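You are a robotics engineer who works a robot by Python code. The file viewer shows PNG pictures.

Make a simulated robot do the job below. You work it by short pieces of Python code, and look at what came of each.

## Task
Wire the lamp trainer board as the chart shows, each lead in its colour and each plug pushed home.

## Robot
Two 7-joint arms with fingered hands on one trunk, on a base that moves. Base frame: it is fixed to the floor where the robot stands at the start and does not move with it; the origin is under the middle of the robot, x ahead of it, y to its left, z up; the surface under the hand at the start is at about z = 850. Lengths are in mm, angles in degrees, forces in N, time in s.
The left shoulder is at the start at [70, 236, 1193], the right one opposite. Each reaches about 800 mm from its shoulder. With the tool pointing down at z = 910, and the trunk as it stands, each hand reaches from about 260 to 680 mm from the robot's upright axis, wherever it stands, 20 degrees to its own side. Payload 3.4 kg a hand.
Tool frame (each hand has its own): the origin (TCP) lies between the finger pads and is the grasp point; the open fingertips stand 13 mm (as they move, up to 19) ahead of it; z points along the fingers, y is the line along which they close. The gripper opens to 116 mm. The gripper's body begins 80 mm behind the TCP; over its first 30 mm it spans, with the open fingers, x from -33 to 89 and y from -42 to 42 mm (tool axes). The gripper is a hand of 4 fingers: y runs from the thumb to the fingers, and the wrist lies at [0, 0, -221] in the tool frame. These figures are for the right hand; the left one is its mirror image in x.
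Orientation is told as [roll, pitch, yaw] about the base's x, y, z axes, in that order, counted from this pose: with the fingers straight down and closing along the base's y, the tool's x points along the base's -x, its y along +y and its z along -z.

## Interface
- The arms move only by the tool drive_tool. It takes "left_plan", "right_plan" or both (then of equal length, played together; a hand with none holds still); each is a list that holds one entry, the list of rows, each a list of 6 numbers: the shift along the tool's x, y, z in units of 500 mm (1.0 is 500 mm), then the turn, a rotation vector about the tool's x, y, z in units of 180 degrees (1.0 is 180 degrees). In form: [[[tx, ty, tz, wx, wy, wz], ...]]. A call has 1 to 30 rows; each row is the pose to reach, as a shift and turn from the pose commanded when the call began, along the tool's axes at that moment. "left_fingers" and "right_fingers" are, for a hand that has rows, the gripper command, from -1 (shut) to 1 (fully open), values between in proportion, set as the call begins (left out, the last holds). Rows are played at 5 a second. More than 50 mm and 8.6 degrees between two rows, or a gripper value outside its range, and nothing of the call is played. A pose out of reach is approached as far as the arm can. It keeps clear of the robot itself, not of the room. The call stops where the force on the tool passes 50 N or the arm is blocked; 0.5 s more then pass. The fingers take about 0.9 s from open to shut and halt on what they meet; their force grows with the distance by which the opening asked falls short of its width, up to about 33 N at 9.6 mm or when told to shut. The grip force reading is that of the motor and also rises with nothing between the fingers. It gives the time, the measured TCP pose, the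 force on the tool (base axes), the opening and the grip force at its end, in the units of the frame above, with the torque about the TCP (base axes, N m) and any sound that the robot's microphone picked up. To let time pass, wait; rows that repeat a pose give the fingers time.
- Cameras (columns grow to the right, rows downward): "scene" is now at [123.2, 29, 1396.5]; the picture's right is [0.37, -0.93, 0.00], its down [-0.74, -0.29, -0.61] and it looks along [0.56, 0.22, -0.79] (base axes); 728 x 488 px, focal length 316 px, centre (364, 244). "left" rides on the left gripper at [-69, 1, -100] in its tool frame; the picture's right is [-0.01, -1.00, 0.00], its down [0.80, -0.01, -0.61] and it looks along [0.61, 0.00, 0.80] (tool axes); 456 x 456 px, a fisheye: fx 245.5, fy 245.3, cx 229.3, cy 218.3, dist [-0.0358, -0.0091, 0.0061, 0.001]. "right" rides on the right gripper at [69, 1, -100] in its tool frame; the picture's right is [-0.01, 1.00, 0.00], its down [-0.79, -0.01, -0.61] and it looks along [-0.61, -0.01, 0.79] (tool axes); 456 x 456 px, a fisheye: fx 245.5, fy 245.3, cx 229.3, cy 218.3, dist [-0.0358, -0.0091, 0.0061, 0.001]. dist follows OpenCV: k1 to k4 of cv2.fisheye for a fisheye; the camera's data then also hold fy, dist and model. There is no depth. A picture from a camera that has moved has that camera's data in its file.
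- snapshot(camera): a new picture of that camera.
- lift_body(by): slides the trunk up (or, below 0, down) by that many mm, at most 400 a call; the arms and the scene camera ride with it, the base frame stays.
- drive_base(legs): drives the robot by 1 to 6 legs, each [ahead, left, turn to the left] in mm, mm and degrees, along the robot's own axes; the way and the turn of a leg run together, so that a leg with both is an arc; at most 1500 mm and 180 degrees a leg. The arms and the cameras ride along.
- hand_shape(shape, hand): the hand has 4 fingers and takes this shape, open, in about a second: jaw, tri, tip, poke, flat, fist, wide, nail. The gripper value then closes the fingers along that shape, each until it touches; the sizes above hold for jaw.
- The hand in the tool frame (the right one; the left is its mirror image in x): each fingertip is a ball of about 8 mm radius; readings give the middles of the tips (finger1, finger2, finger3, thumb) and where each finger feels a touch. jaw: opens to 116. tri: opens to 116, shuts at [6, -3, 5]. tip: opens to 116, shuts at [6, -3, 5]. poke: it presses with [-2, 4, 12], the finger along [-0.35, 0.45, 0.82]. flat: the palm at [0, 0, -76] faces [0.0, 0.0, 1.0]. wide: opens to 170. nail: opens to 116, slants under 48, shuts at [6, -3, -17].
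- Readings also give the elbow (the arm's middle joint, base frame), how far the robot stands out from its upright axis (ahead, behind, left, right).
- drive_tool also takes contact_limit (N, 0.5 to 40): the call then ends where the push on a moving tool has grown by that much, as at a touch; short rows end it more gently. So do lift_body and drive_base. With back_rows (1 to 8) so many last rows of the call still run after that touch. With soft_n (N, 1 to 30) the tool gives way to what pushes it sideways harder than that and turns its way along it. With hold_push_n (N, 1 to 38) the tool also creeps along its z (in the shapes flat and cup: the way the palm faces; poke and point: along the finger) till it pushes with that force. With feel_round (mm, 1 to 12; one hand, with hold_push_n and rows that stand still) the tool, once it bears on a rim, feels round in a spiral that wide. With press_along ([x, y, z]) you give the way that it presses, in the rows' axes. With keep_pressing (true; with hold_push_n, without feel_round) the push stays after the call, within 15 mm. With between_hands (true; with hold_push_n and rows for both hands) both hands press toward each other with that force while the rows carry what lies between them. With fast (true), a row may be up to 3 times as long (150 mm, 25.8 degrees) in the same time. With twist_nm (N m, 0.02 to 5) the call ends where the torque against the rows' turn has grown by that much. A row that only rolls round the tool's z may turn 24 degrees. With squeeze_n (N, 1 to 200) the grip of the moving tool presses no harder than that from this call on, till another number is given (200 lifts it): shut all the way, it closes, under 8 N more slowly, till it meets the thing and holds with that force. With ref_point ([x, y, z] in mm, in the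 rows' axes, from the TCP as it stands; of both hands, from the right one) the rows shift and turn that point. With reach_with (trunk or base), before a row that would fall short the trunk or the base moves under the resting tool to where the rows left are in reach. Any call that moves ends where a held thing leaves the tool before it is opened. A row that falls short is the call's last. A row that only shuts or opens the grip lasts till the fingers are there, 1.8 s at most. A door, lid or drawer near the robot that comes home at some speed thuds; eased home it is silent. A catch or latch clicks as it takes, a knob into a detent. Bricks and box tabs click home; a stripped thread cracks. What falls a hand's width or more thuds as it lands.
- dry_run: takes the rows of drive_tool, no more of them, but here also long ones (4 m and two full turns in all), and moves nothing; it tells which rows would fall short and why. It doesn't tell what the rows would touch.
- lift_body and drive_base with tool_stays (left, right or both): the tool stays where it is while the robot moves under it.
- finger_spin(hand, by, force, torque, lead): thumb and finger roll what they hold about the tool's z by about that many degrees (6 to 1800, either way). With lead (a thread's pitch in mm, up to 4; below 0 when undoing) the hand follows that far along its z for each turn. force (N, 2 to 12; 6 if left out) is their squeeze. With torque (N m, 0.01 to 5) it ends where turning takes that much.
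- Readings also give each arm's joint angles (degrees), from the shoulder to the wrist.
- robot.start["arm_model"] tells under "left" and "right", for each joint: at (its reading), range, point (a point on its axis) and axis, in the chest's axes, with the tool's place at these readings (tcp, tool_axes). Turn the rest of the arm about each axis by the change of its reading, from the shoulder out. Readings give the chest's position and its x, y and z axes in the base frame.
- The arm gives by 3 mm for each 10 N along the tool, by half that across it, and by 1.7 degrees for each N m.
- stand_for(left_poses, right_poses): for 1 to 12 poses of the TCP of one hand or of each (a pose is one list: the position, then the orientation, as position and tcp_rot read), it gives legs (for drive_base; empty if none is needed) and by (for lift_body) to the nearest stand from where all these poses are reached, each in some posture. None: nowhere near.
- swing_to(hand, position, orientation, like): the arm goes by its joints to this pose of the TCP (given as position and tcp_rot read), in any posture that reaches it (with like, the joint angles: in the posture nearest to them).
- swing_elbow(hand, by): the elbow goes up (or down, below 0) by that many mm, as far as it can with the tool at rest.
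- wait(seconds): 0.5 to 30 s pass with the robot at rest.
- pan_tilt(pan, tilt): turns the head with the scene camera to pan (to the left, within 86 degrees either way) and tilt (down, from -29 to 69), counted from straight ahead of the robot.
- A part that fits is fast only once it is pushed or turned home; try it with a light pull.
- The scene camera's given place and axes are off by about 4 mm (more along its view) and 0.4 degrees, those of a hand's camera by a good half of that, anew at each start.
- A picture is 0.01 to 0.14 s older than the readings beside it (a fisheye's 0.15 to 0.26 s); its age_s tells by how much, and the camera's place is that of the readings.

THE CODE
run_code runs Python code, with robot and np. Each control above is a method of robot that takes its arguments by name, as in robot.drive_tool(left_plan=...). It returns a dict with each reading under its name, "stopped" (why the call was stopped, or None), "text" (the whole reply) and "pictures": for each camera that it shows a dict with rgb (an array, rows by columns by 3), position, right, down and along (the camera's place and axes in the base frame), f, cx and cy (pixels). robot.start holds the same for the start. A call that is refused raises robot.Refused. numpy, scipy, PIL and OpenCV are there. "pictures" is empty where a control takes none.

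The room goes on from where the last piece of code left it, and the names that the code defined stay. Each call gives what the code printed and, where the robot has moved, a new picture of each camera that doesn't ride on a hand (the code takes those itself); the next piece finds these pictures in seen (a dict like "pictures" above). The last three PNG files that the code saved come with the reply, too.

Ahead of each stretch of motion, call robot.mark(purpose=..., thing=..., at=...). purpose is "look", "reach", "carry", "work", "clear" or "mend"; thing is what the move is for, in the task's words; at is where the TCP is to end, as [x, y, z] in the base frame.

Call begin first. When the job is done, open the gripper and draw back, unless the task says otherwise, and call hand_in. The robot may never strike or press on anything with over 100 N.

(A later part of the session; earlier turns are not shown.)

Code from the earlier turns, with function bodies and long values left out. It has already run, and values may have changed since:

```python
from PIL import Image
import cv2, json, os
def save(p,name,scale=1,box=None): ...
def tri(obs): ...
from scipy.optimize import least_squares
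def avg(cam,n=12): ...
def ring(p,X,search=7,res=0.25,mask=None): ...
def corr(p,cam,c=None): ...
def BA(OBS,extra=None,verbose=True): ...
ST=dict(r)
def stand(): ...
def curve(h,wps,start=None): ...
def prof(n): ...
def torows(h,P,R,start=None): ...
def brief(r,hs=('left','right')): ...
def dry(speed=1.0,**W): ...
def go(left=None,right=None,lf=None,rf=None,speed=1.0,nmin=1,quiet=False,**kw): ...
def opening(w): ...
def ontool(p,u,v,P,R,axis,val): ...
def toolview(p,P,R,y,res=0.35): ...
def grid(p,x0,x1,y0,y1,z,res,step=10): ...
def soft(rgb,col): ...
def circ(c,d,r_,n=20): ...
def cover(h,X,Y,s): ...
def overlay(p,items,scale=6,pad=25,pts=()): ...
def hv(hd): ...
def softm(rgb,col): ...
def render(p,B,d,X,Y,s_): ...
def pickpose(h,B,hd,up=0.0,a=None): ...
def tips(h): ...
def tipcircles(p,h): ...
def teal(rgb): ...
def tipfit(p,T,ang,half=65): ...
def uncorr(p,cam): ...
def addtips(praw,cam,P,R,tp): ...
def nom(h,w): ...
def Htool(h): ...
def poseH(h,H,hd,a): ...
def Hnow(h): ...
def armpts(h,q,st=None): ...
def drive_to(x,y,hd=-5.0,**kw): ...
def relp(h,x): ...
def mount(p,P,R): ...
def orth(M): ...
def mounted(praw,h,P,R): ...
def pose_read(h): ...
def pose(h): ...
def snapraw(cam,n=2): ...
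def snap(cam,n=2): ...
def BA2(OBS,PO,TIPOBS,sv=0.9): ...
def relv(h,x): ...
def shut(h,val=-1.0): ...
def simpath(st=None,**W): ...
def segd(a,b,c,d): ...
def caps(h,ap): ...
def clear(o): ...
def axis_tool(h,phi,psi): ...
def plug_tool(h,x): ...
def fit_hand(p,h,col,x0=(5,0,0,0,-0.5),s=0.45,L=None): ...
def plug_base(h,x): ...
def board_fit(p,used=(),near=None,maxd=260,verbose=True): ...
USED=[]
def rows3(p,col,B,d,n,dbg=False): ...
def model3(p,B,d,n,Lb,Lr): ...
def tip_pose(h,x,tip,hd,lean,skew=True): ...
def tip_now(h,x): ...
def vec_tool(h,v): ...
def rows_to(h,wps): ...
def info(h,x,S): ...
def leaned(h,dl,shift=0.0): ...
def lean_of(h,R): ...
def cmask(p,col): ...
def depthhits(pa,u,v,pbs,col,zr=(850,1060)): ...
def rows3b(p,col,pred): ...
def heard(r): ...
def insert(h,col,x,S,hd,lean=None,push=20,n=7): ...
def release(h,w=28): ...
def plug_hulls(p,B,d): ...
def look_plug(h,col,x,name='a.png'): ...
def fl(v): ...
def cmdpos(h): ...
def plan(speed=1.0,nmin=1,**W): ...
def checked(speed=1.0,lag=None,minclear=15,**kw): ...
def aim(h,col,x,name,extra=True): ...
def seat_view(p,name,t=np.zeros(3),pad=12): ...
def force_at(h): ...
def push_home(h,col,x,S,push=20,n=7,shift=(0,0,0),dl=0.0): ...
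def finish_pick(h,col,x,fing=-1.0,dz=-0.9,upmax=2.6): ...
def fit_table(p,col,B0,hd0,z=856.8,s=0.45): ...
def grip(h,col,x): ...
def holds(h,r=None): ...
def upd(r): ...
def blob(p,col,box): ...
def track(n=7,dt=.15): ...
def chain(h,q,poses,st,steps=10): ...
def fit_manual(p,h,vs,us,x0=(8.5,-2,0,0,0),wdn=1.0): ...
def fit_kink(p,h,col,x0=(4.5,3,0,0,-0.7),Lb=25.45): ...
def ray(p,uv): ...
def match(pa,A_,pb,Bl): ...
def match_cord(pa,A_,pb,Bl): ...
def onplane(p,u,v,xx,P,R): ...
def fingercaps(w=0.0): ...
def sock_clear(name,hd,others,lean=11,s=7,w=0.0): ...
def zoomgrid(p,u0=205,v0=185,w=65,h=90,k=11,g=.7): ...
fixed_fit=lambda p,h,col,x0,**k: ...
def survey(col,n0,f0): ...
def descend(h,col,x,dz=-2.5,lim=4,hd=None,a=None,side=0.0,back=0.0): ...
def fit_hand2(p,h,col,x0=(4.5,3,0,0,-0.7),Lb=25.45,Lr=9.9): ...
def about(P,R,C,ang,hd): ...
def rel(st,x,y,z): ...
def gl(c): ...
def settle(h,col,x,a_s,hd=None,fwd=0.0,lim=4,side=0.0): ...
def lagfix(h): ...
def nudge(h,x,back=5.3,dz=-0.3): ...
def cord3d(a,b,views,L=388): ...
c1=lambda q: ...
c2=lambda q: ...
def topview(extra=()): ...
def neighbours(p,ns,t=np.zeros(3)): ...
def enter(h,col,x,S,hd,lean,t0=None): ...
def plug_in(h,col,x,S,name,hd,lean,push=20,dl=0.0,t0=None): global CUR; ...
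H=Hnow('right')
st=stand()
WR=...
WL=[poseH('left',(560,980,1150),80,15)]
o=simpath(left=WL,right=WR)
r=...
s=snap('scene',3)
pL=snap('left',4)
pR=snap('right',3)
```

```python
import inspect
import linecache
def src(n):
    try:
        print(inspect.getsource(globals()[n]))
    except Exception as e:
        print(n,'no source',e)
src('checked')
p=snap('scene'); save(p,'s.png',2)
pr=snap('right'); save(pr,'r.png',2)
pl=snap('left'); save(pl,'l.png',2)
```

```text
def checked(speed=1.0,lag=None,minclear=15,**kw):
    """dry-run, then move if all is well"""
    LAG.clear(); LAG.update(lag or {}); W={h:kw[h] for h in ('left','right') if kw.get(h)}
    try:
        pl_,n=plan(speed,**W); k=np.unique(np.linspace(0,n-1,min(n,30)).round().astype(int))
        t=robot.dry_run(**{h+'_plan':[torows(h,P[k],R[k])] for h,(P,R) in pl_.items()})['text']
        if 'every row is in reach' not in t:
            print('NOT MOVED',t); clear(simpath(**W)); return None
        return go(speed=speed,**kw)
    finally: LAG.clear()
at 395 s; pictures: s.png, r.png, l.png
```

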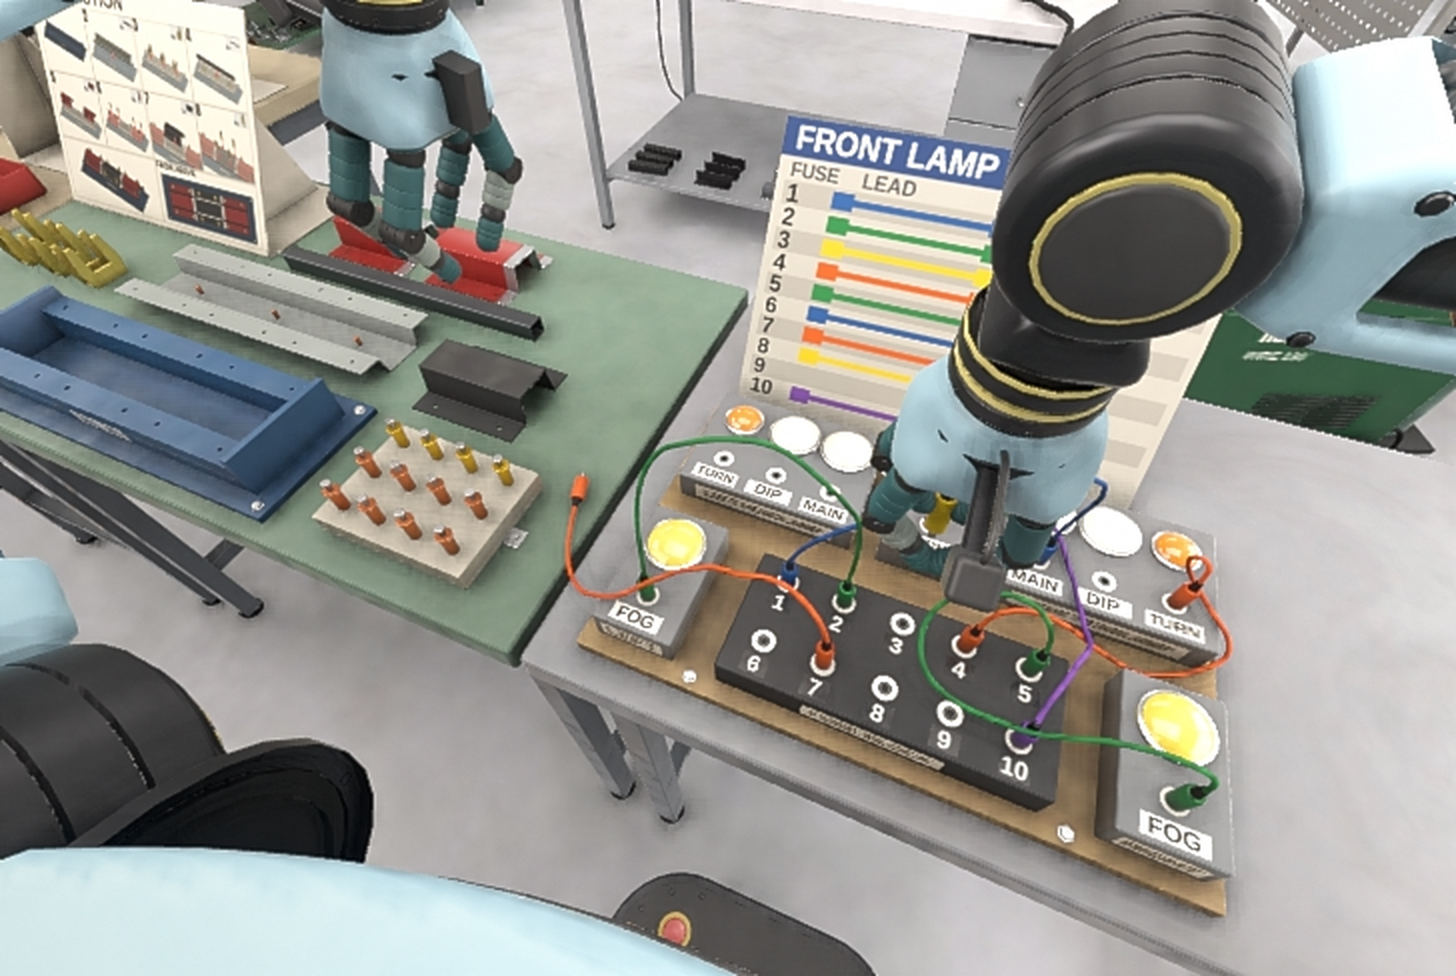

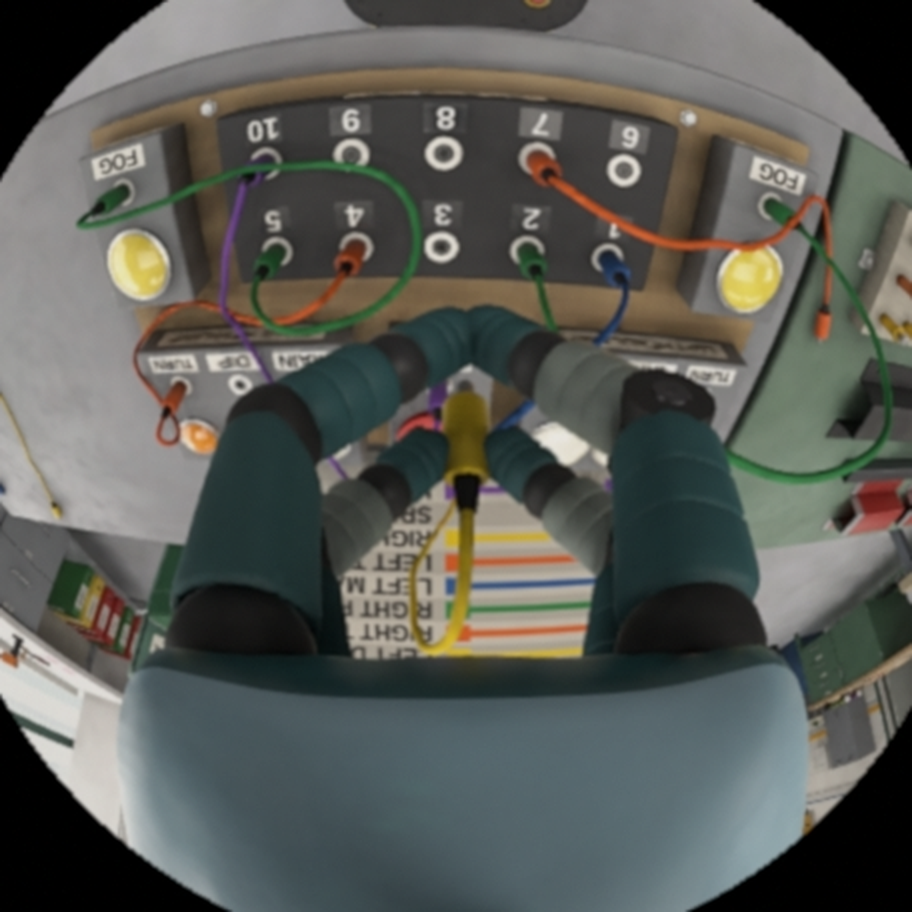

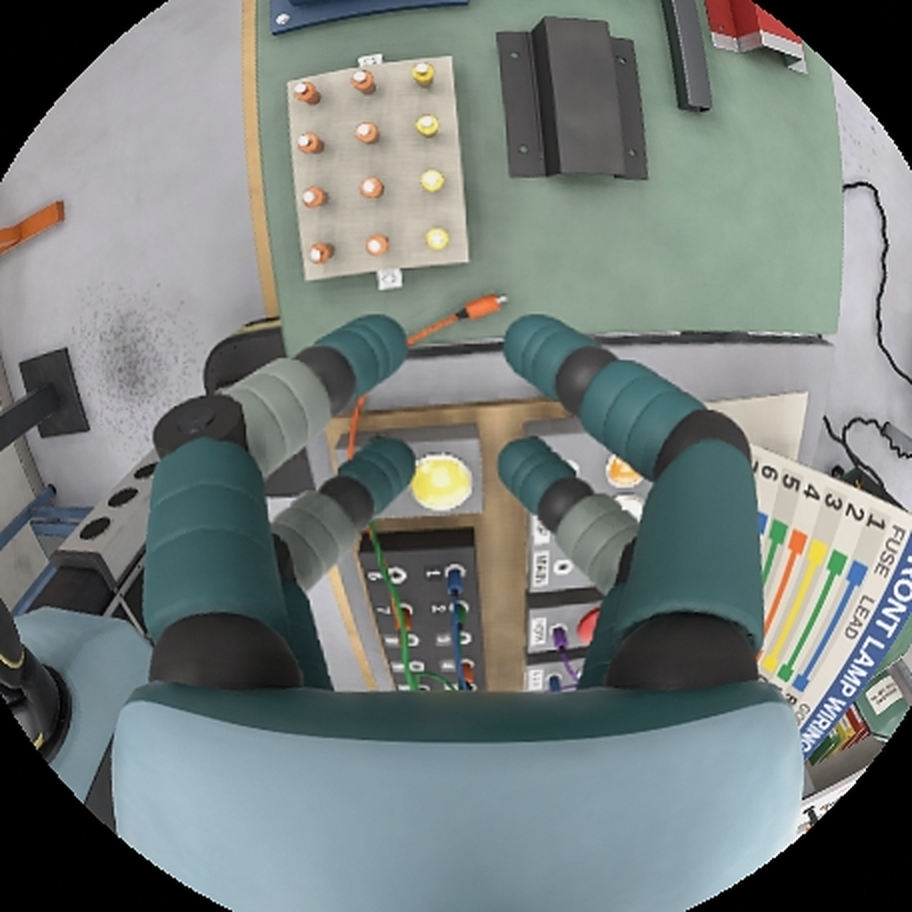

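```python
st=stand(); print(st)
for dz in (80,130,180):
    s2=(st[0],st[1],st[2],st[3]+dz)
    print('--- trunk +',dz)
    q=np.array(ST['right_joint angles'],float)
    chain('right',q,[('a',poseH('right',(620,690,1175+dz),125,35)),('b',poseH('right',(705,730,1190+dz),92,62)),('c',poseH('right',(700,760,1370),92,62)),('d',poseH('right',(690,820,1370),92,62))],s2)
    q=np.array(ST['left_joint angles'],float)
    chain('left',q,[('a',poseH('left',(660,860,1100),90,-15)),('b',poseH('left',(690,780,1000),90,-20)),('c',poseH('left',(690,720,1000),90,-20)),('d',poseH('left',(700,660,1000),90,-20))],s2)
```

```text
(125.30000000000001, 670.5, np.float64(-3.5202216277724725), 1178.4)
--- trunk + 80
  a        err 0.0 (max 0.0) margin 9 (min 9) [ 106.   -1.  -76.   39.  126. -106.   15.] elbow [ 445.  444. 1341.]
  b        err 0.0 (max 0.0) margin 27 (min 11) [ 90.   4. -52.  44. 113. -80.  36.] elbow [ 458.  418. 1276.]
  c        err 7.0 (max 7.0) margin 11 (min 6) [109. -12. -40.  14. 105. -87.  33.] elbow [ 430.  491. 1364.]
  d        err 16.3 (max 19.2) margin 4 (min 2) [100. -19. -20.  27.  80. -84.  42.] elbow [ 436.  511. 1331.]
  a        err 0.0 (max 0.0) margin 31 (min 7) [102.  55. -97.  89. -71.  84.  37.] elbow [ 401. 1097. 1294.]
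  b        err 0.0 (max 0.0) margin 43 (min 32) [ 84.  42. -91.  79. -77.  72.  37.] elbow [ 442. 1050. 1236.]
  c        err 0.0 (max 0.0) margin 43 (min 43) [ 82.  34. -88.  77. -81.  72.  44.] elbow [ 461. 1015. 1228.]
  d        err 0.0 (max 0.0) margin 43 (min 43) [ 82.  23. -88.  68. -82.  72.  46.] elbow [ 478.  964. 1226.]
--- trunk + 130
  a        err 0.0 (max 0.0) margin 9 (min 9) [ 106.   -1.  -76.   39.  126. -106.   15.] elbow [ 445.  444. 1391.]
  b        err 0.0 (max 0.0) margin 27 (min 11) [ 90.   4. -52.  44. 113. -80.  36.] elbow [ 458.  418. 1326.]
  c        err 0.0 (max 0.0) margin 17 (min 17) [ 98.  -6. -46.  30. 108. -83.  36.] elbow [ 450.  464. 1367.]
  d        err 0.6 (max 0.6) margin 4 (min 4) [105. -19. -43.  11. 106. -81.  31.] elbow [ 426.  524. 1396.]
  a        err 0.0 (max 0.0) margin 36 (min 7) [ 96.  56. -97.  90. -74.  79.  36.] elbow [ 402. 1099. 1324.]
  b        err 0.0 (max 0.0) margin 47 (min 37) [ 77.  41. -90.  76. -81.  68.  35.] elbow [ 442. 1044. 1261.]
  c        err 0.0 (max 0.0) margin 46 (min 46) [ 76.  32. -87.  74. -85.  69.  42.] elbow [ 459. 1009. 1251.]
  d        err 0.0 (max 0.0) margin 44 (min 44) [ 76.  21. -87.  64. -86.  69.  44.] elbow [ 475.  957. 1248.]
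--- trunk + 180
  a        err 0.0 (max 0.0) margin 9 (min 9) [ 106.   -1.  -76.   39.  126. -106.   15.] elbow [ 445.  444. 1441.]
  b        err 0.0 (max 0.0) margin 27 (min 11) [ 90.   4. -52.  44. 113. -80.  36.] elbow [ 458.  418. 1376.]
  c        err 0.0 (max 0.0) margin 22 (min 22) [ 89.  -1. -48.  43. 107. -79.  38.] elbow [ 458.  440. 1373.]
  d        err 0.0 (max 0.0) margin 13 (min 13) [ 92. -10. -50.  36. 106. -75.  38.] elbow [ 452.  482. 1386.]
  a        err 0.0 (max 0.0) margin 42 (min 8) [ 89.  55. -97.  89. -78.  73.  35.] elbow [ 404. 1098. 1354.]
  b        err 0.0 (max 0.0) margin 51 (min 42) [ 71.  38. -88.  72. -84.  64.  32.] elbow [ 442. 1034. 1285.]
  c        err 0.0 (max 0.0) margin 50 (min 50) [ 70.  30. -86.  69. -88.  65.  38.] elbow [ 456.  998. 1275.]
  d        err 0.0 (max 0.0) margin 41 (min 41) [ 71.  18. -86.  59. -89.  65.  40.] elbow [ 470.  944. 1272.]
at 395 s; pictures: none, as the robot has not moved
```

```python
W=[poseH('right',(620,690,1175),125,35),poseH('right',(705,730,1190),92,62)]
robot.mark(purpose="mend",thing="yellow lead: lift its loose plug out from behind the board",at=fl(W[-1][0]))
r=checked(right=W,speed=0.6)
holds('right')
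p=snap('scene'); save(p,'s.png',2)
pl=snap('left'); save(pl,'l.png',2)
pr=snap('right'); save(pr,'r.png',2)
```

```text
right [707.4, 737.0, 1211.1] [0.5, 62.0, -87.4] F [0.3, 0.2, -0.9] w 1.3 g 32.8 q [100.0, 8.0, -79.0, 45.0, 141.0, -71.0, 30.0]
t 401.1 stopped None chest [131.7, 669.3, 1176.0] ['right_touch: [-, [-18.6, 8.3, 4.8], [-19.3, -5.7, 3.9], -]', "right joints allow a turn about the tool's z of: [150.0, -210.0]"]
right holds: half gap 7.0, offset -0.0
at 401 s; pictures: scene, s.png, l.png, r.png
```

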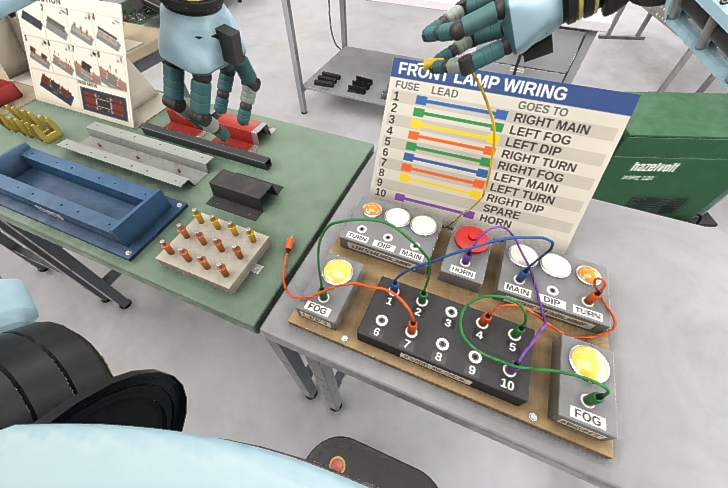

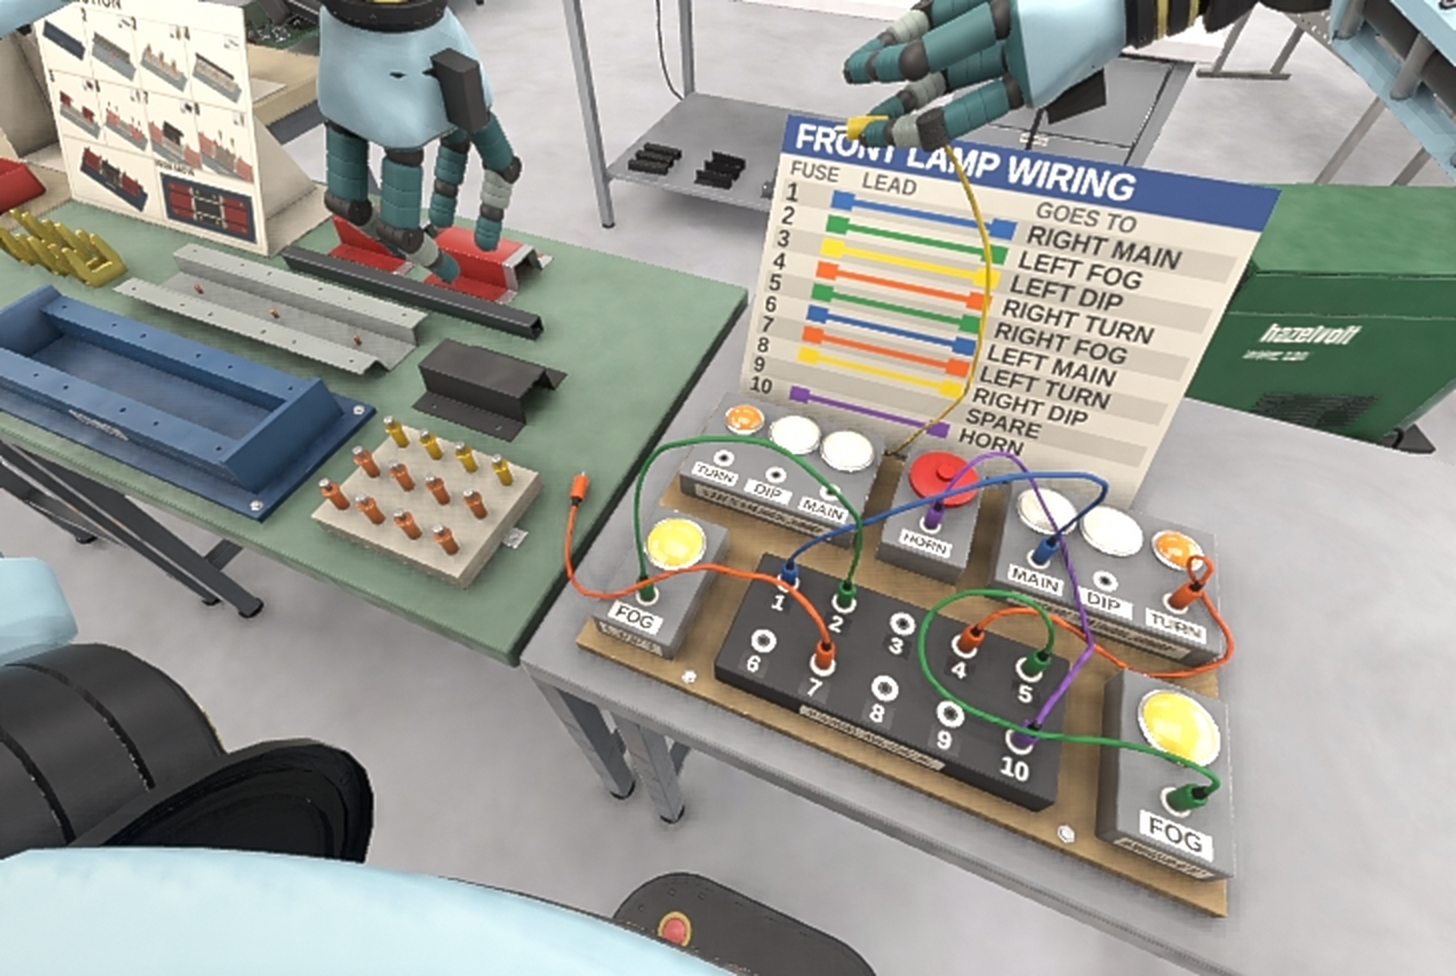

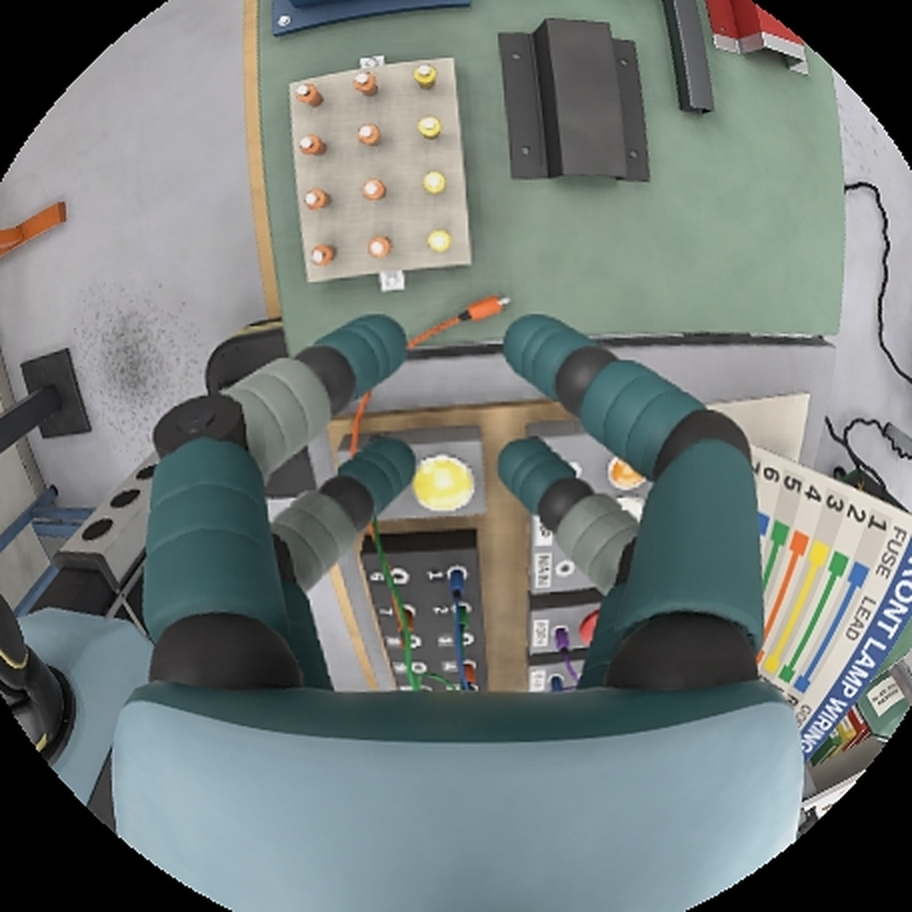

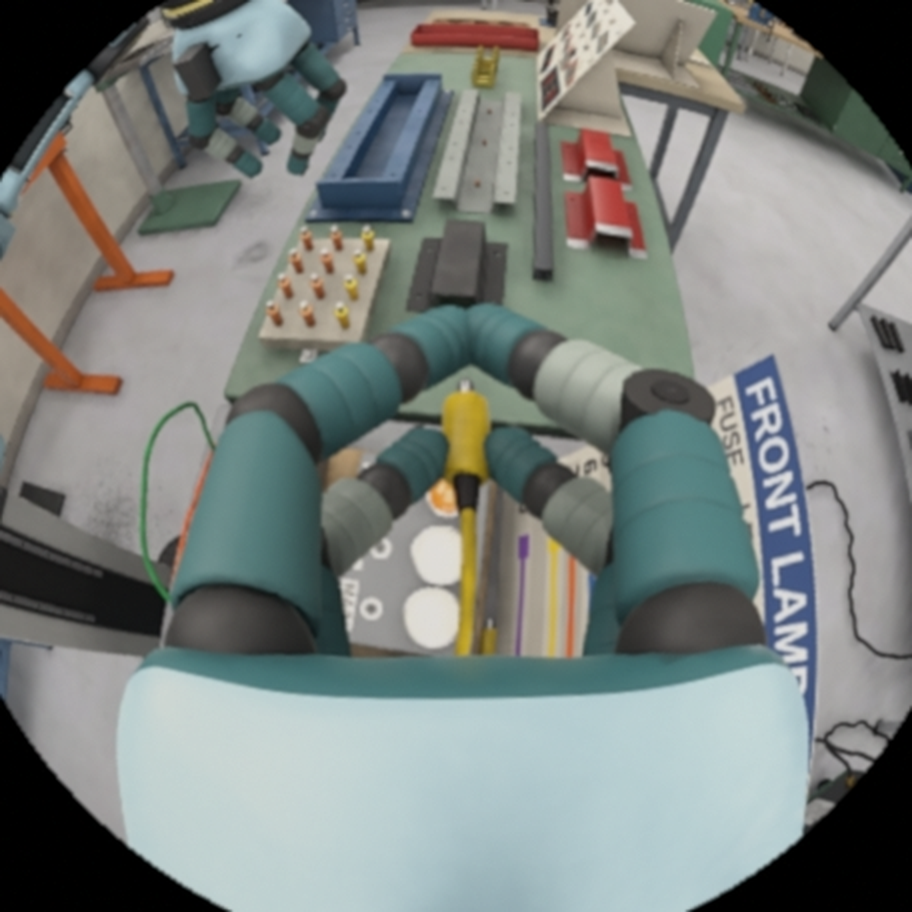

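```python
robot.mark(purpose="mend",thing="yellow lead: lift its loose plug out from behind the board",at=fl(pose('right')[0]+[0,0,170]))
r=upd(robot.lift_body(by=170,tool_stays='left',contact_limit=4)); brief(r); holds('right')
ps=[snap('scene',1) for i in range(1)]
save(ps[0],'s.png',2)
pl=snap('left',1); save(pl,'l.png',2)
pr=snap('right',1); save(pr,'r.png',2)
```

```text
left [567.3, 990.0, 1147.5] [-0.3, -11.9, 80.2] F [0.9, -0.1, -0.2] w 23.6 g 0.0 q [126.0, 71.0, -126.0, 118.0, -91.0, 90.0, 38.0]
right [705.3, 738.6, 1382.1] [0.6, 62.1, -87.3] F [0.3, -0.4, -0.2] w 1.3 g 32.8 q [100.0, 8.0, -77.0, 45.0, 139.0, -72.0, 31.0]
t 412.6 stopped None chest [131.3, 670.5, 1346.8] ['right_touch: [-, [-18.0, 7.8, 4.3], [-19.1, -5.8, 3.9], -]']
right holds: half gap 6.8, offset -0.4
at 413 s; pictures: scene, s.png, l.png, r.png
```

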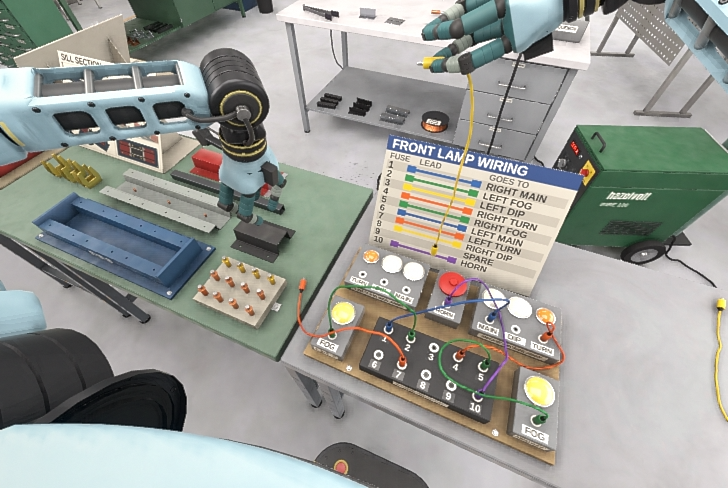

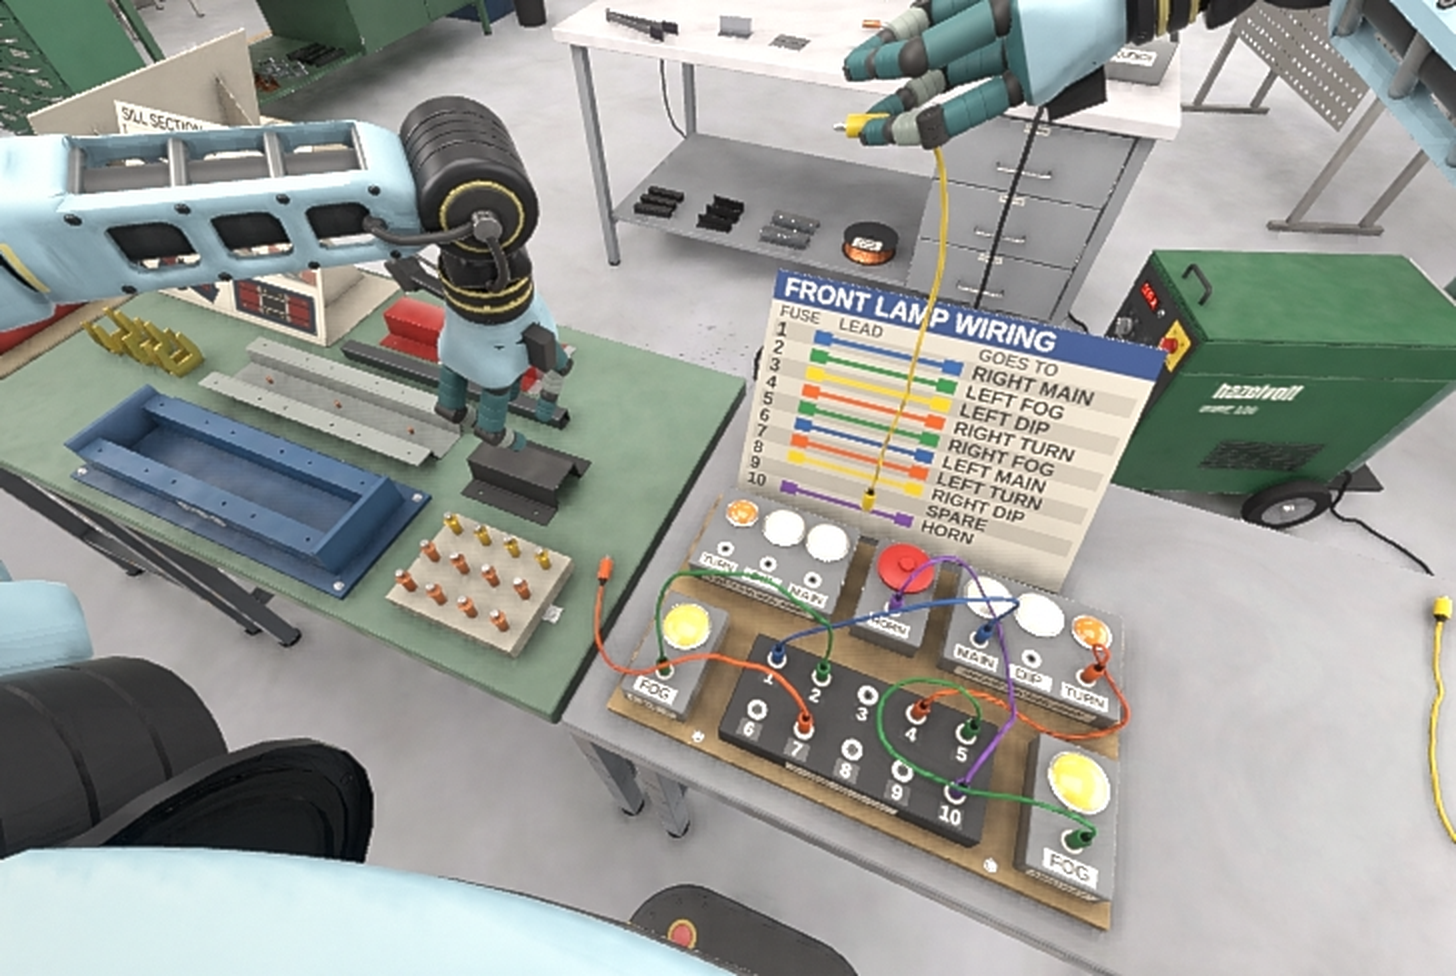

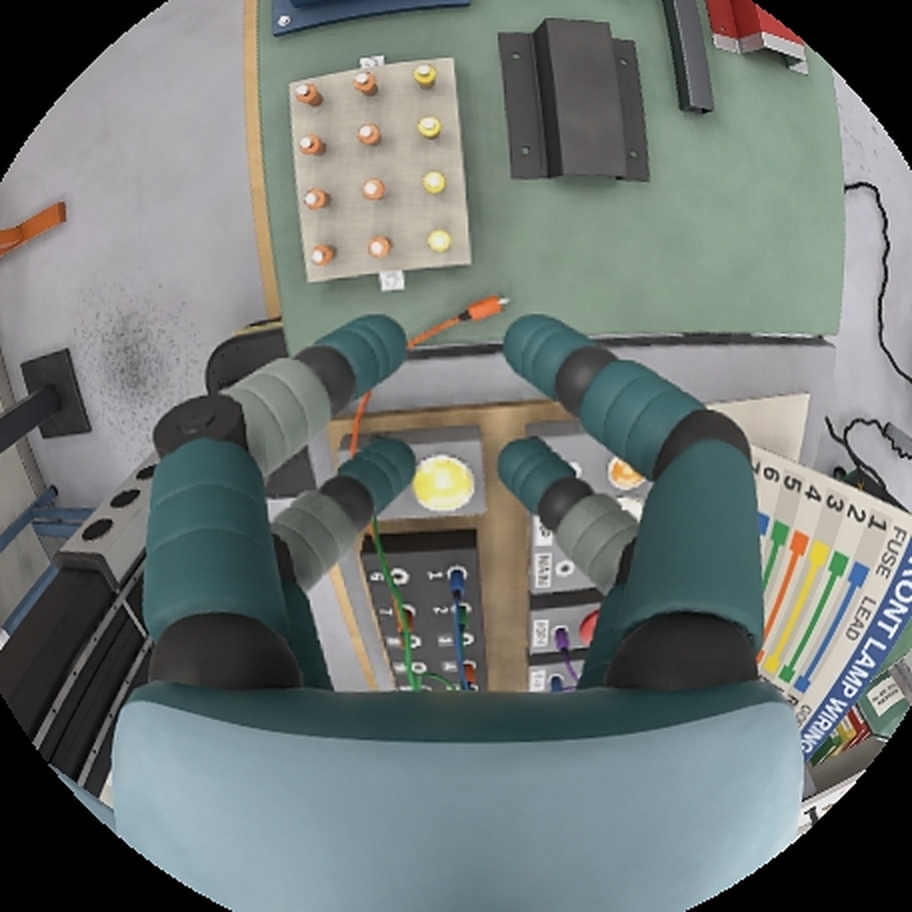

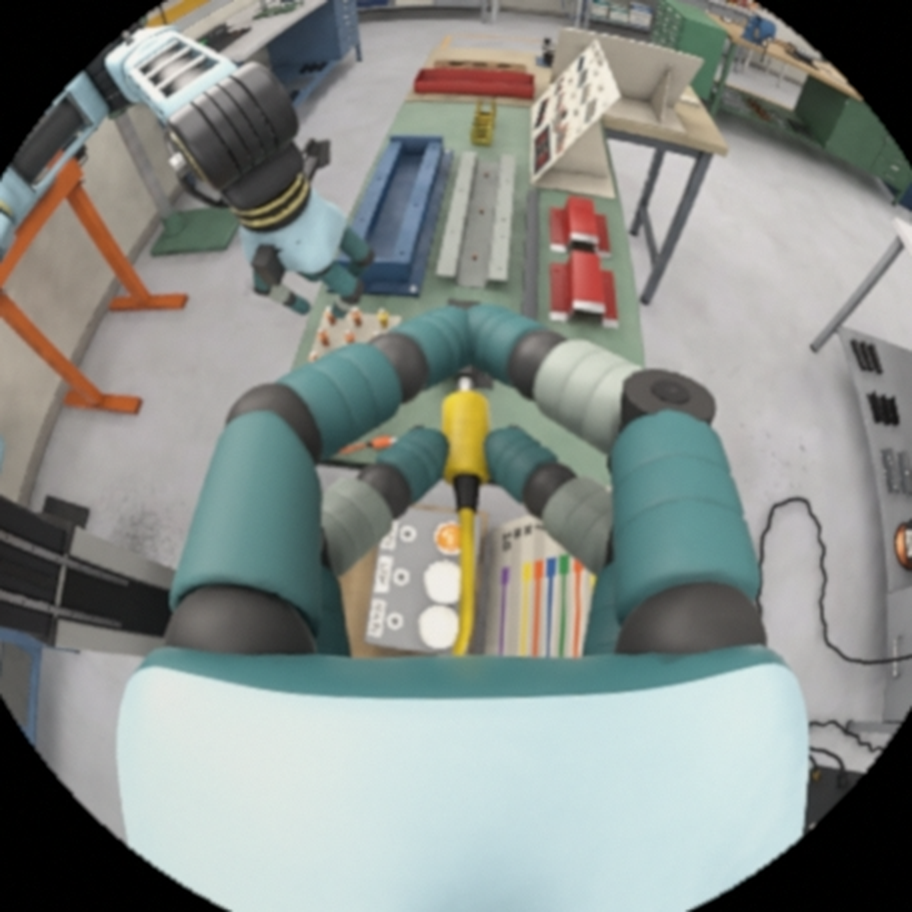

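```python
import time
ims=[];ps=[]
for i in range(6):
    r=robot.snapshot(camera='scene'); p=corr(dict(r['pictures']['scene']),'scene'); ps.append(p)
    print(r['text'].split('\n')[0])
    ims.append(zoomgrid(p,415,228,40,40,8,1.0)); time.sleep(0.2)
Image.fromarray(np.vstack([np.hstack(ims[:3]),np.hstack(ims[3:])])).save('a.png')
d=ray(ps[0],434.3,249.5); o=ps[0]['position']
for x in (690,700,705,710,720): print(x,o+d*(x-o[0])/d[0])
```

```text
taken
taken
taken
taken
taken
taken
690 [690.  669.5 993.1]
700 [700.  669.1 980.2]
705 [705.  668.9 973.8]
710 [710.  668.7 967.4]
720 [720.  668.3 954.5]
at 413 s; pictures: a.png
```

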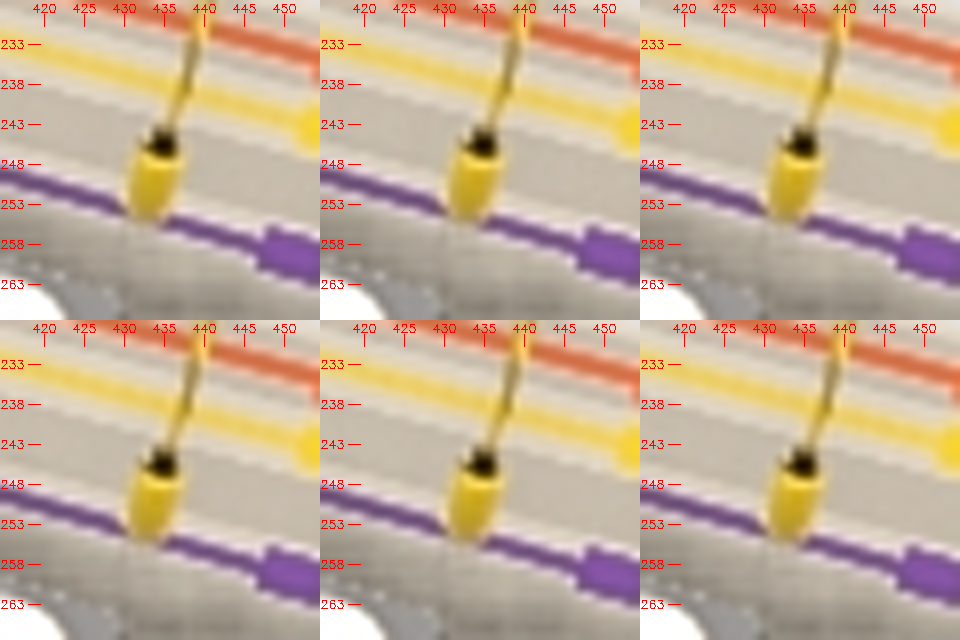

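```python
W=[poseH('left',(665,870,1095),88,-4),poseH('left',(703,755,1000),90,-16),poseH('left',(703,709,985),90,-16)]
clear(simpath(left=W))
robot.mark(purpose="mend",thing="yellow lead: take its hanging plug with the left hand",at=fl(poseH('left',(703,669,982),90,-16)[0]))
r=checked(left=W,lf=opening(34),speed=0.7)
pl=snap('left'); save(pl,'l.png',2); s=snap('scene'); save(s,'s.png',4,(340,130,520,330))
```

```text
left max err 0.0 min margin 26 end q [  78.   23. -100.   62.  -80.   62.   38.] elbow [ 474.  968. 1290.]
clearance [162. 136. 117. 105. 103. 111. 122. 121. 118.]
left [700.8, 728.5, 982.8] [0.5, 15.9, 90.0] F [-0.8, -1.0, -0.4] w 35.0 g 0.2 q [85.0, 22.0, -112.0, 63.0, -70.0, 57.0, 37.0]
t 415.7 stopped None chest [133.4, 669.1, 1347.7] ['right_touch: [-, [-19.6, 7.7, 4.2], [-18.8, -6.2, 4.3], -]', "left joints allow a turn about the tool's z of: [210.0, -140.0]"]
at 416 s; pictures: scene, l.png, s.png
```

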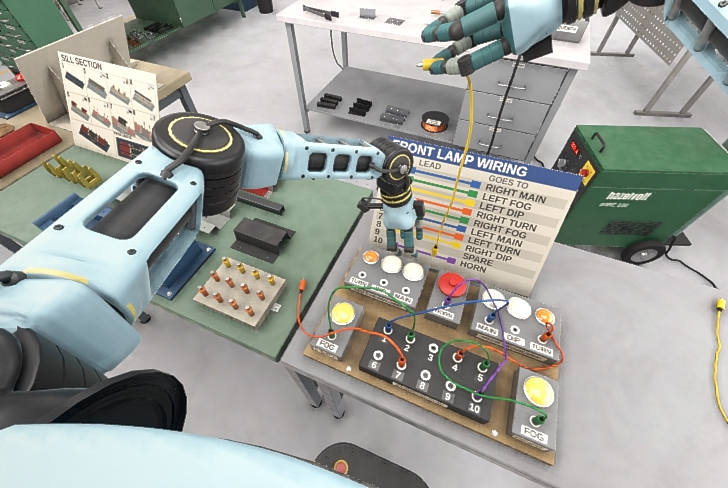

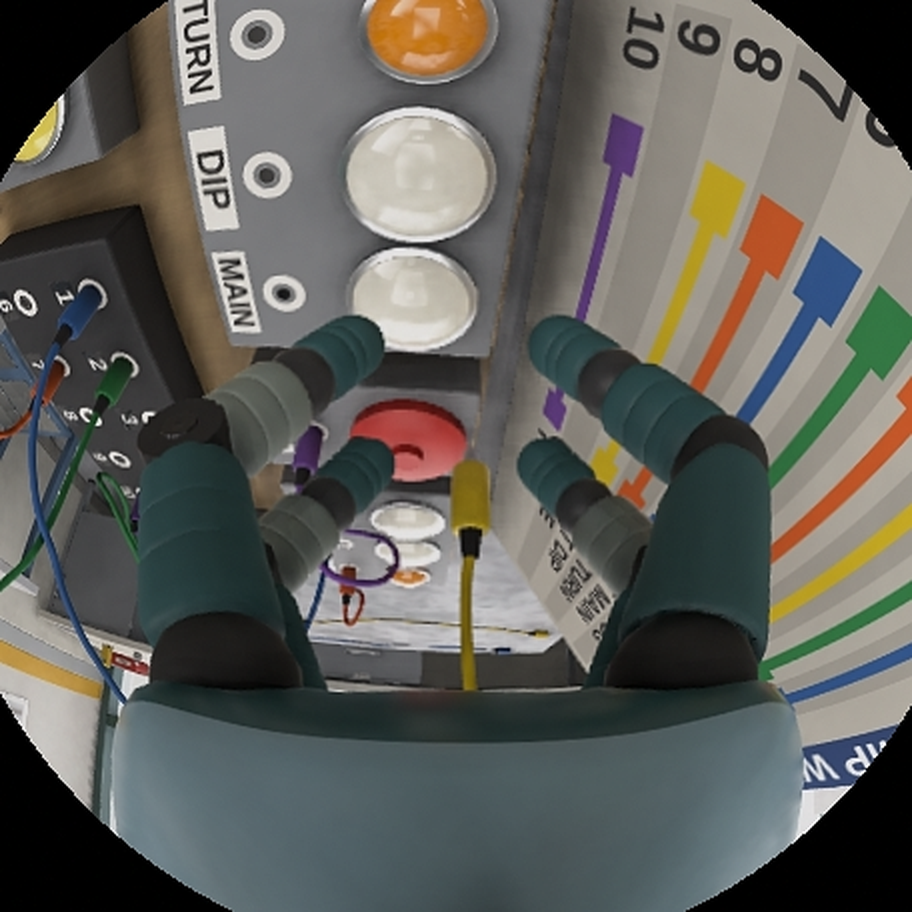

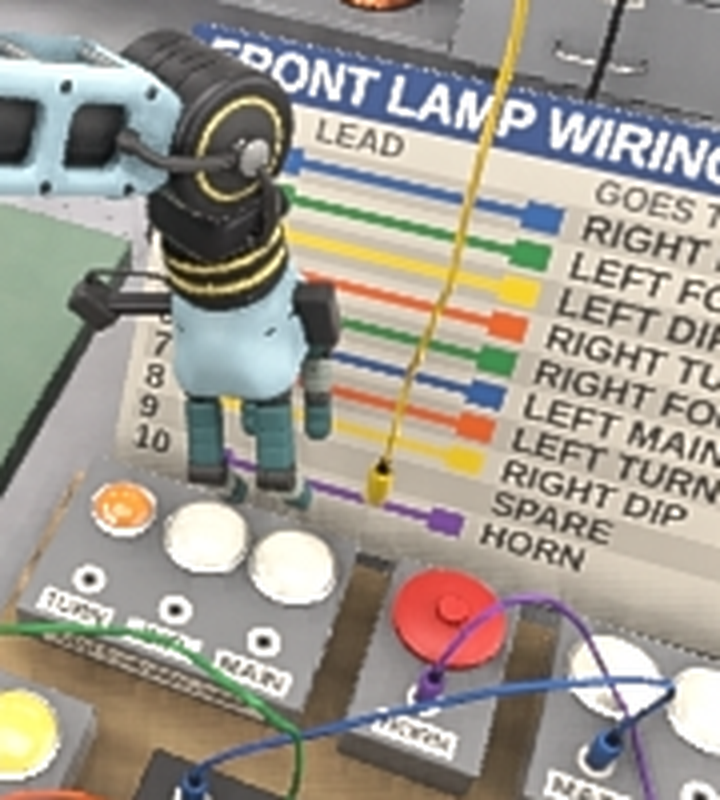

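```python
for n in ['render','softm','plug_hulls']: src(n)
def fit_free(views,col,B0,d0=(0,0,-1.),wts=None):
    def mk(x): d=np.array([x[3],x[4],-1.]); return x[:3],d/np.linalg.norm(d)
    x=np.r_[B0,d0[0]/-d0[2],d0[1]/-d0[2]].astype(float); wts=wts or [1]*len(views)
    for blur,pad in((2.0,8),(0,5),(0,5)):
        D=[]
        for p,w in zip(views,wts):
            h=plug_hulls(p,*mk(x))['body']; pd=pad if p.get('model')=='fisheye' else max(pad-3,3)
            u0,v0=np.floor(h.min(0)).astype(int)-pd; u1,v1=np.ceil(h.max(0)).astype(int)+pd
            M=softm(p['rgb'][v0:v1,u0:u1],col); Y,X=np.mgrid[v0:v0+M.shape[0],u0:u0+M.shape[1]]; D.append((p,M,X,Y,w))
        G=(lambda a:cv2.GaussianBlur(a.astype(np.float32),(0,0),blur)) if blur else (lambda a:a)
        f=lambda x:np.concatenate([((G(render(p,*mk(x),X,Y,.45 if not blur else 1.0))-G(M))*w).ravel().astype(float) for p,M,X,Y,w in D]+[x[3:]*3])
        o=least_squares(f,x,x_scale=[1,1,1,.03,.03],jac=lambda x:np.stack([(f(x+e)-f(x-e))/(2*e.sum()) for e in np.diag([.1,.1,.1,.005,.005])],1)); x=o.x
    return mk(x),float(np.sqrt(np.mean(o.fun**2)))
X0,e=tri([(pl,235,262),(s,434.6,247)]); print(X0,e)
(Bh,dh),e=fit_free([pl,s],'yellow',X0,wts=[1,2]); print(Bh,dh,e)
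print(fit_free([pl],'yellow',Bh))
print('H',Hnow('left'))
Image.fromarray(np.hstack([overlay(pl,[(Bh,dh)],pad=20,pts=tipcircles(pl,'left')),overlay(s,[(Bh,dh)],pad=8,pts=tipcircles(s,'left'))])).save('a.png')
```

```text
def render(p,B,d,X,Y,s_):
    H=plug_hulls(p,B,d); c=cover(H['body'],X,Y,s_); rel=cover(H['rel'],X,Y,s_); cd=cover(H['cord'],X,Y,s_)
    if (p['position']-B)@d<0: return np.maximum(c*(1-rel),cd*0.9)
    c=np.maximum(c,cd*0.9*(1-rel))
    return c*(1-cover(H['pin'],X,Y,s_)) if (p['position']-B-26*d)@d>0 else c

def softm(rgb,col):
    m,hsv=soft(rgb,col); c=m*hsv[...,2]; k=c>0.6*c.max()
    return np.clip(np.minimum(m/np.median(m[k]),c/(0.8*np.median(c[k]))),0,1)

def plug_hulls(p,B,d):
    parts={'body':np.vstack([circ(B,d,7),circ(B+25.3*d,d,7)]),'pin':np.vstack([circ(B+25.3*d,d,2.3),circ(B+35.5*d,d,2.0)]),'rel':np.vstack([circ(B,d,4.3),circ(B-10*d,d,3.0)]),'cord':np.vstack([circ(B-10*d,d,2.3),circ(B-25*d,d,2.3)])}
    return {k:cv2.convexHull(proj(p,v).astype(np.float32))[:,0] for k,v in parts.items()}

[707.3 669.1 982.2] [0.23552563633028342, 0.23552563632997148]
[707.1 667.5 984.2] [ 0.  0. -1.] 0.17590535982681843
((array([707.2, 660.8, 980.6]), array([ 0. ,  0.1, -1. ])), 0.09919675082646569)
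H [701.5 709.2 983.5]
at 416 s; pictures: a.png
```

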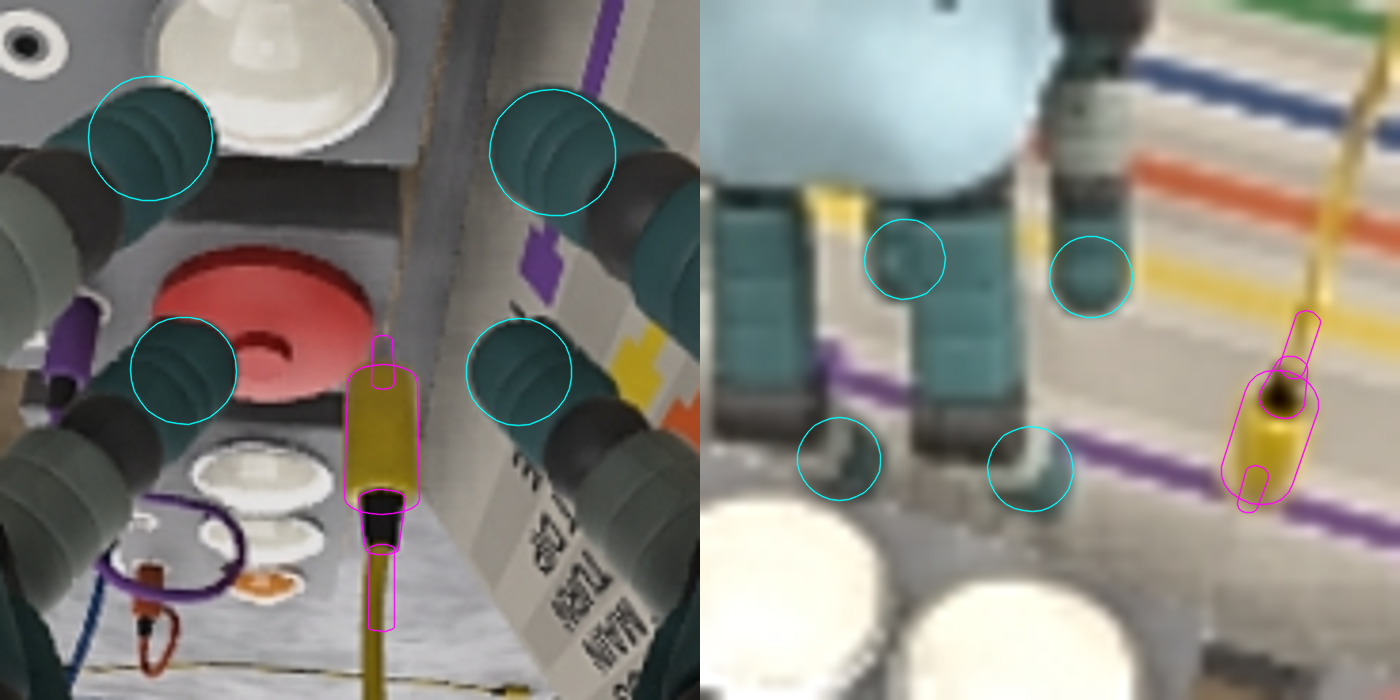

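```python
np.set_printoptions(precision=2,suppress=True)
print(dh)
T=np.array([707.2,668.6,979.0])+lagfix('left'); print(T)
P,R=poseH('left',T,90,-16); P0,R0_=pose('left')
r=upd(robot.drive_tool(left_plan=rows_to('left',[(P0+(P-P0)*u,R) for u in (.3,.62,.88,1,1)]),left_fingers=opening(28)))
pl2=snap('left'); s2=snap('scene',3)
(B2_,d2_),e=fit_free([pl2,s2],'yellow',Bh,wts=[1,2]); print(B2_,d2_,e); print(fit_free([pl2],'yellow',Bh)); print(fit_free([pl,pl2],'yellow',Bh))
print('H',Hnow('left'))
Image.fromarray(np.hstack([overlay(pl2,[(B2_,d2_)],pad=20,pts=tipcircles(pl2,'left')),overlay(s2,[(B2_,d2_)],pad=8,pts=tipcircles(s2,'left'))])).save('a.png')
```

```text
[ 0.01  0.02 -1.  ]
[706.88 669.76 979.  ]
[707.49 665.67 983.58] [ 0.02 -0.03 -1.  ] 0.2427250321827187
((array([707.44, 659.17, 979.33]), array([ 0.02,  0.09, -1.  ])), 0.1047474263672583)
((array([707.38, 658.96, 979.31]), array([ 0.01,  0.11, -0.99])), 0.10861344764156868)
H [707.81 667.43 980.26]
at 417 s; pictures: scene, a.png
```

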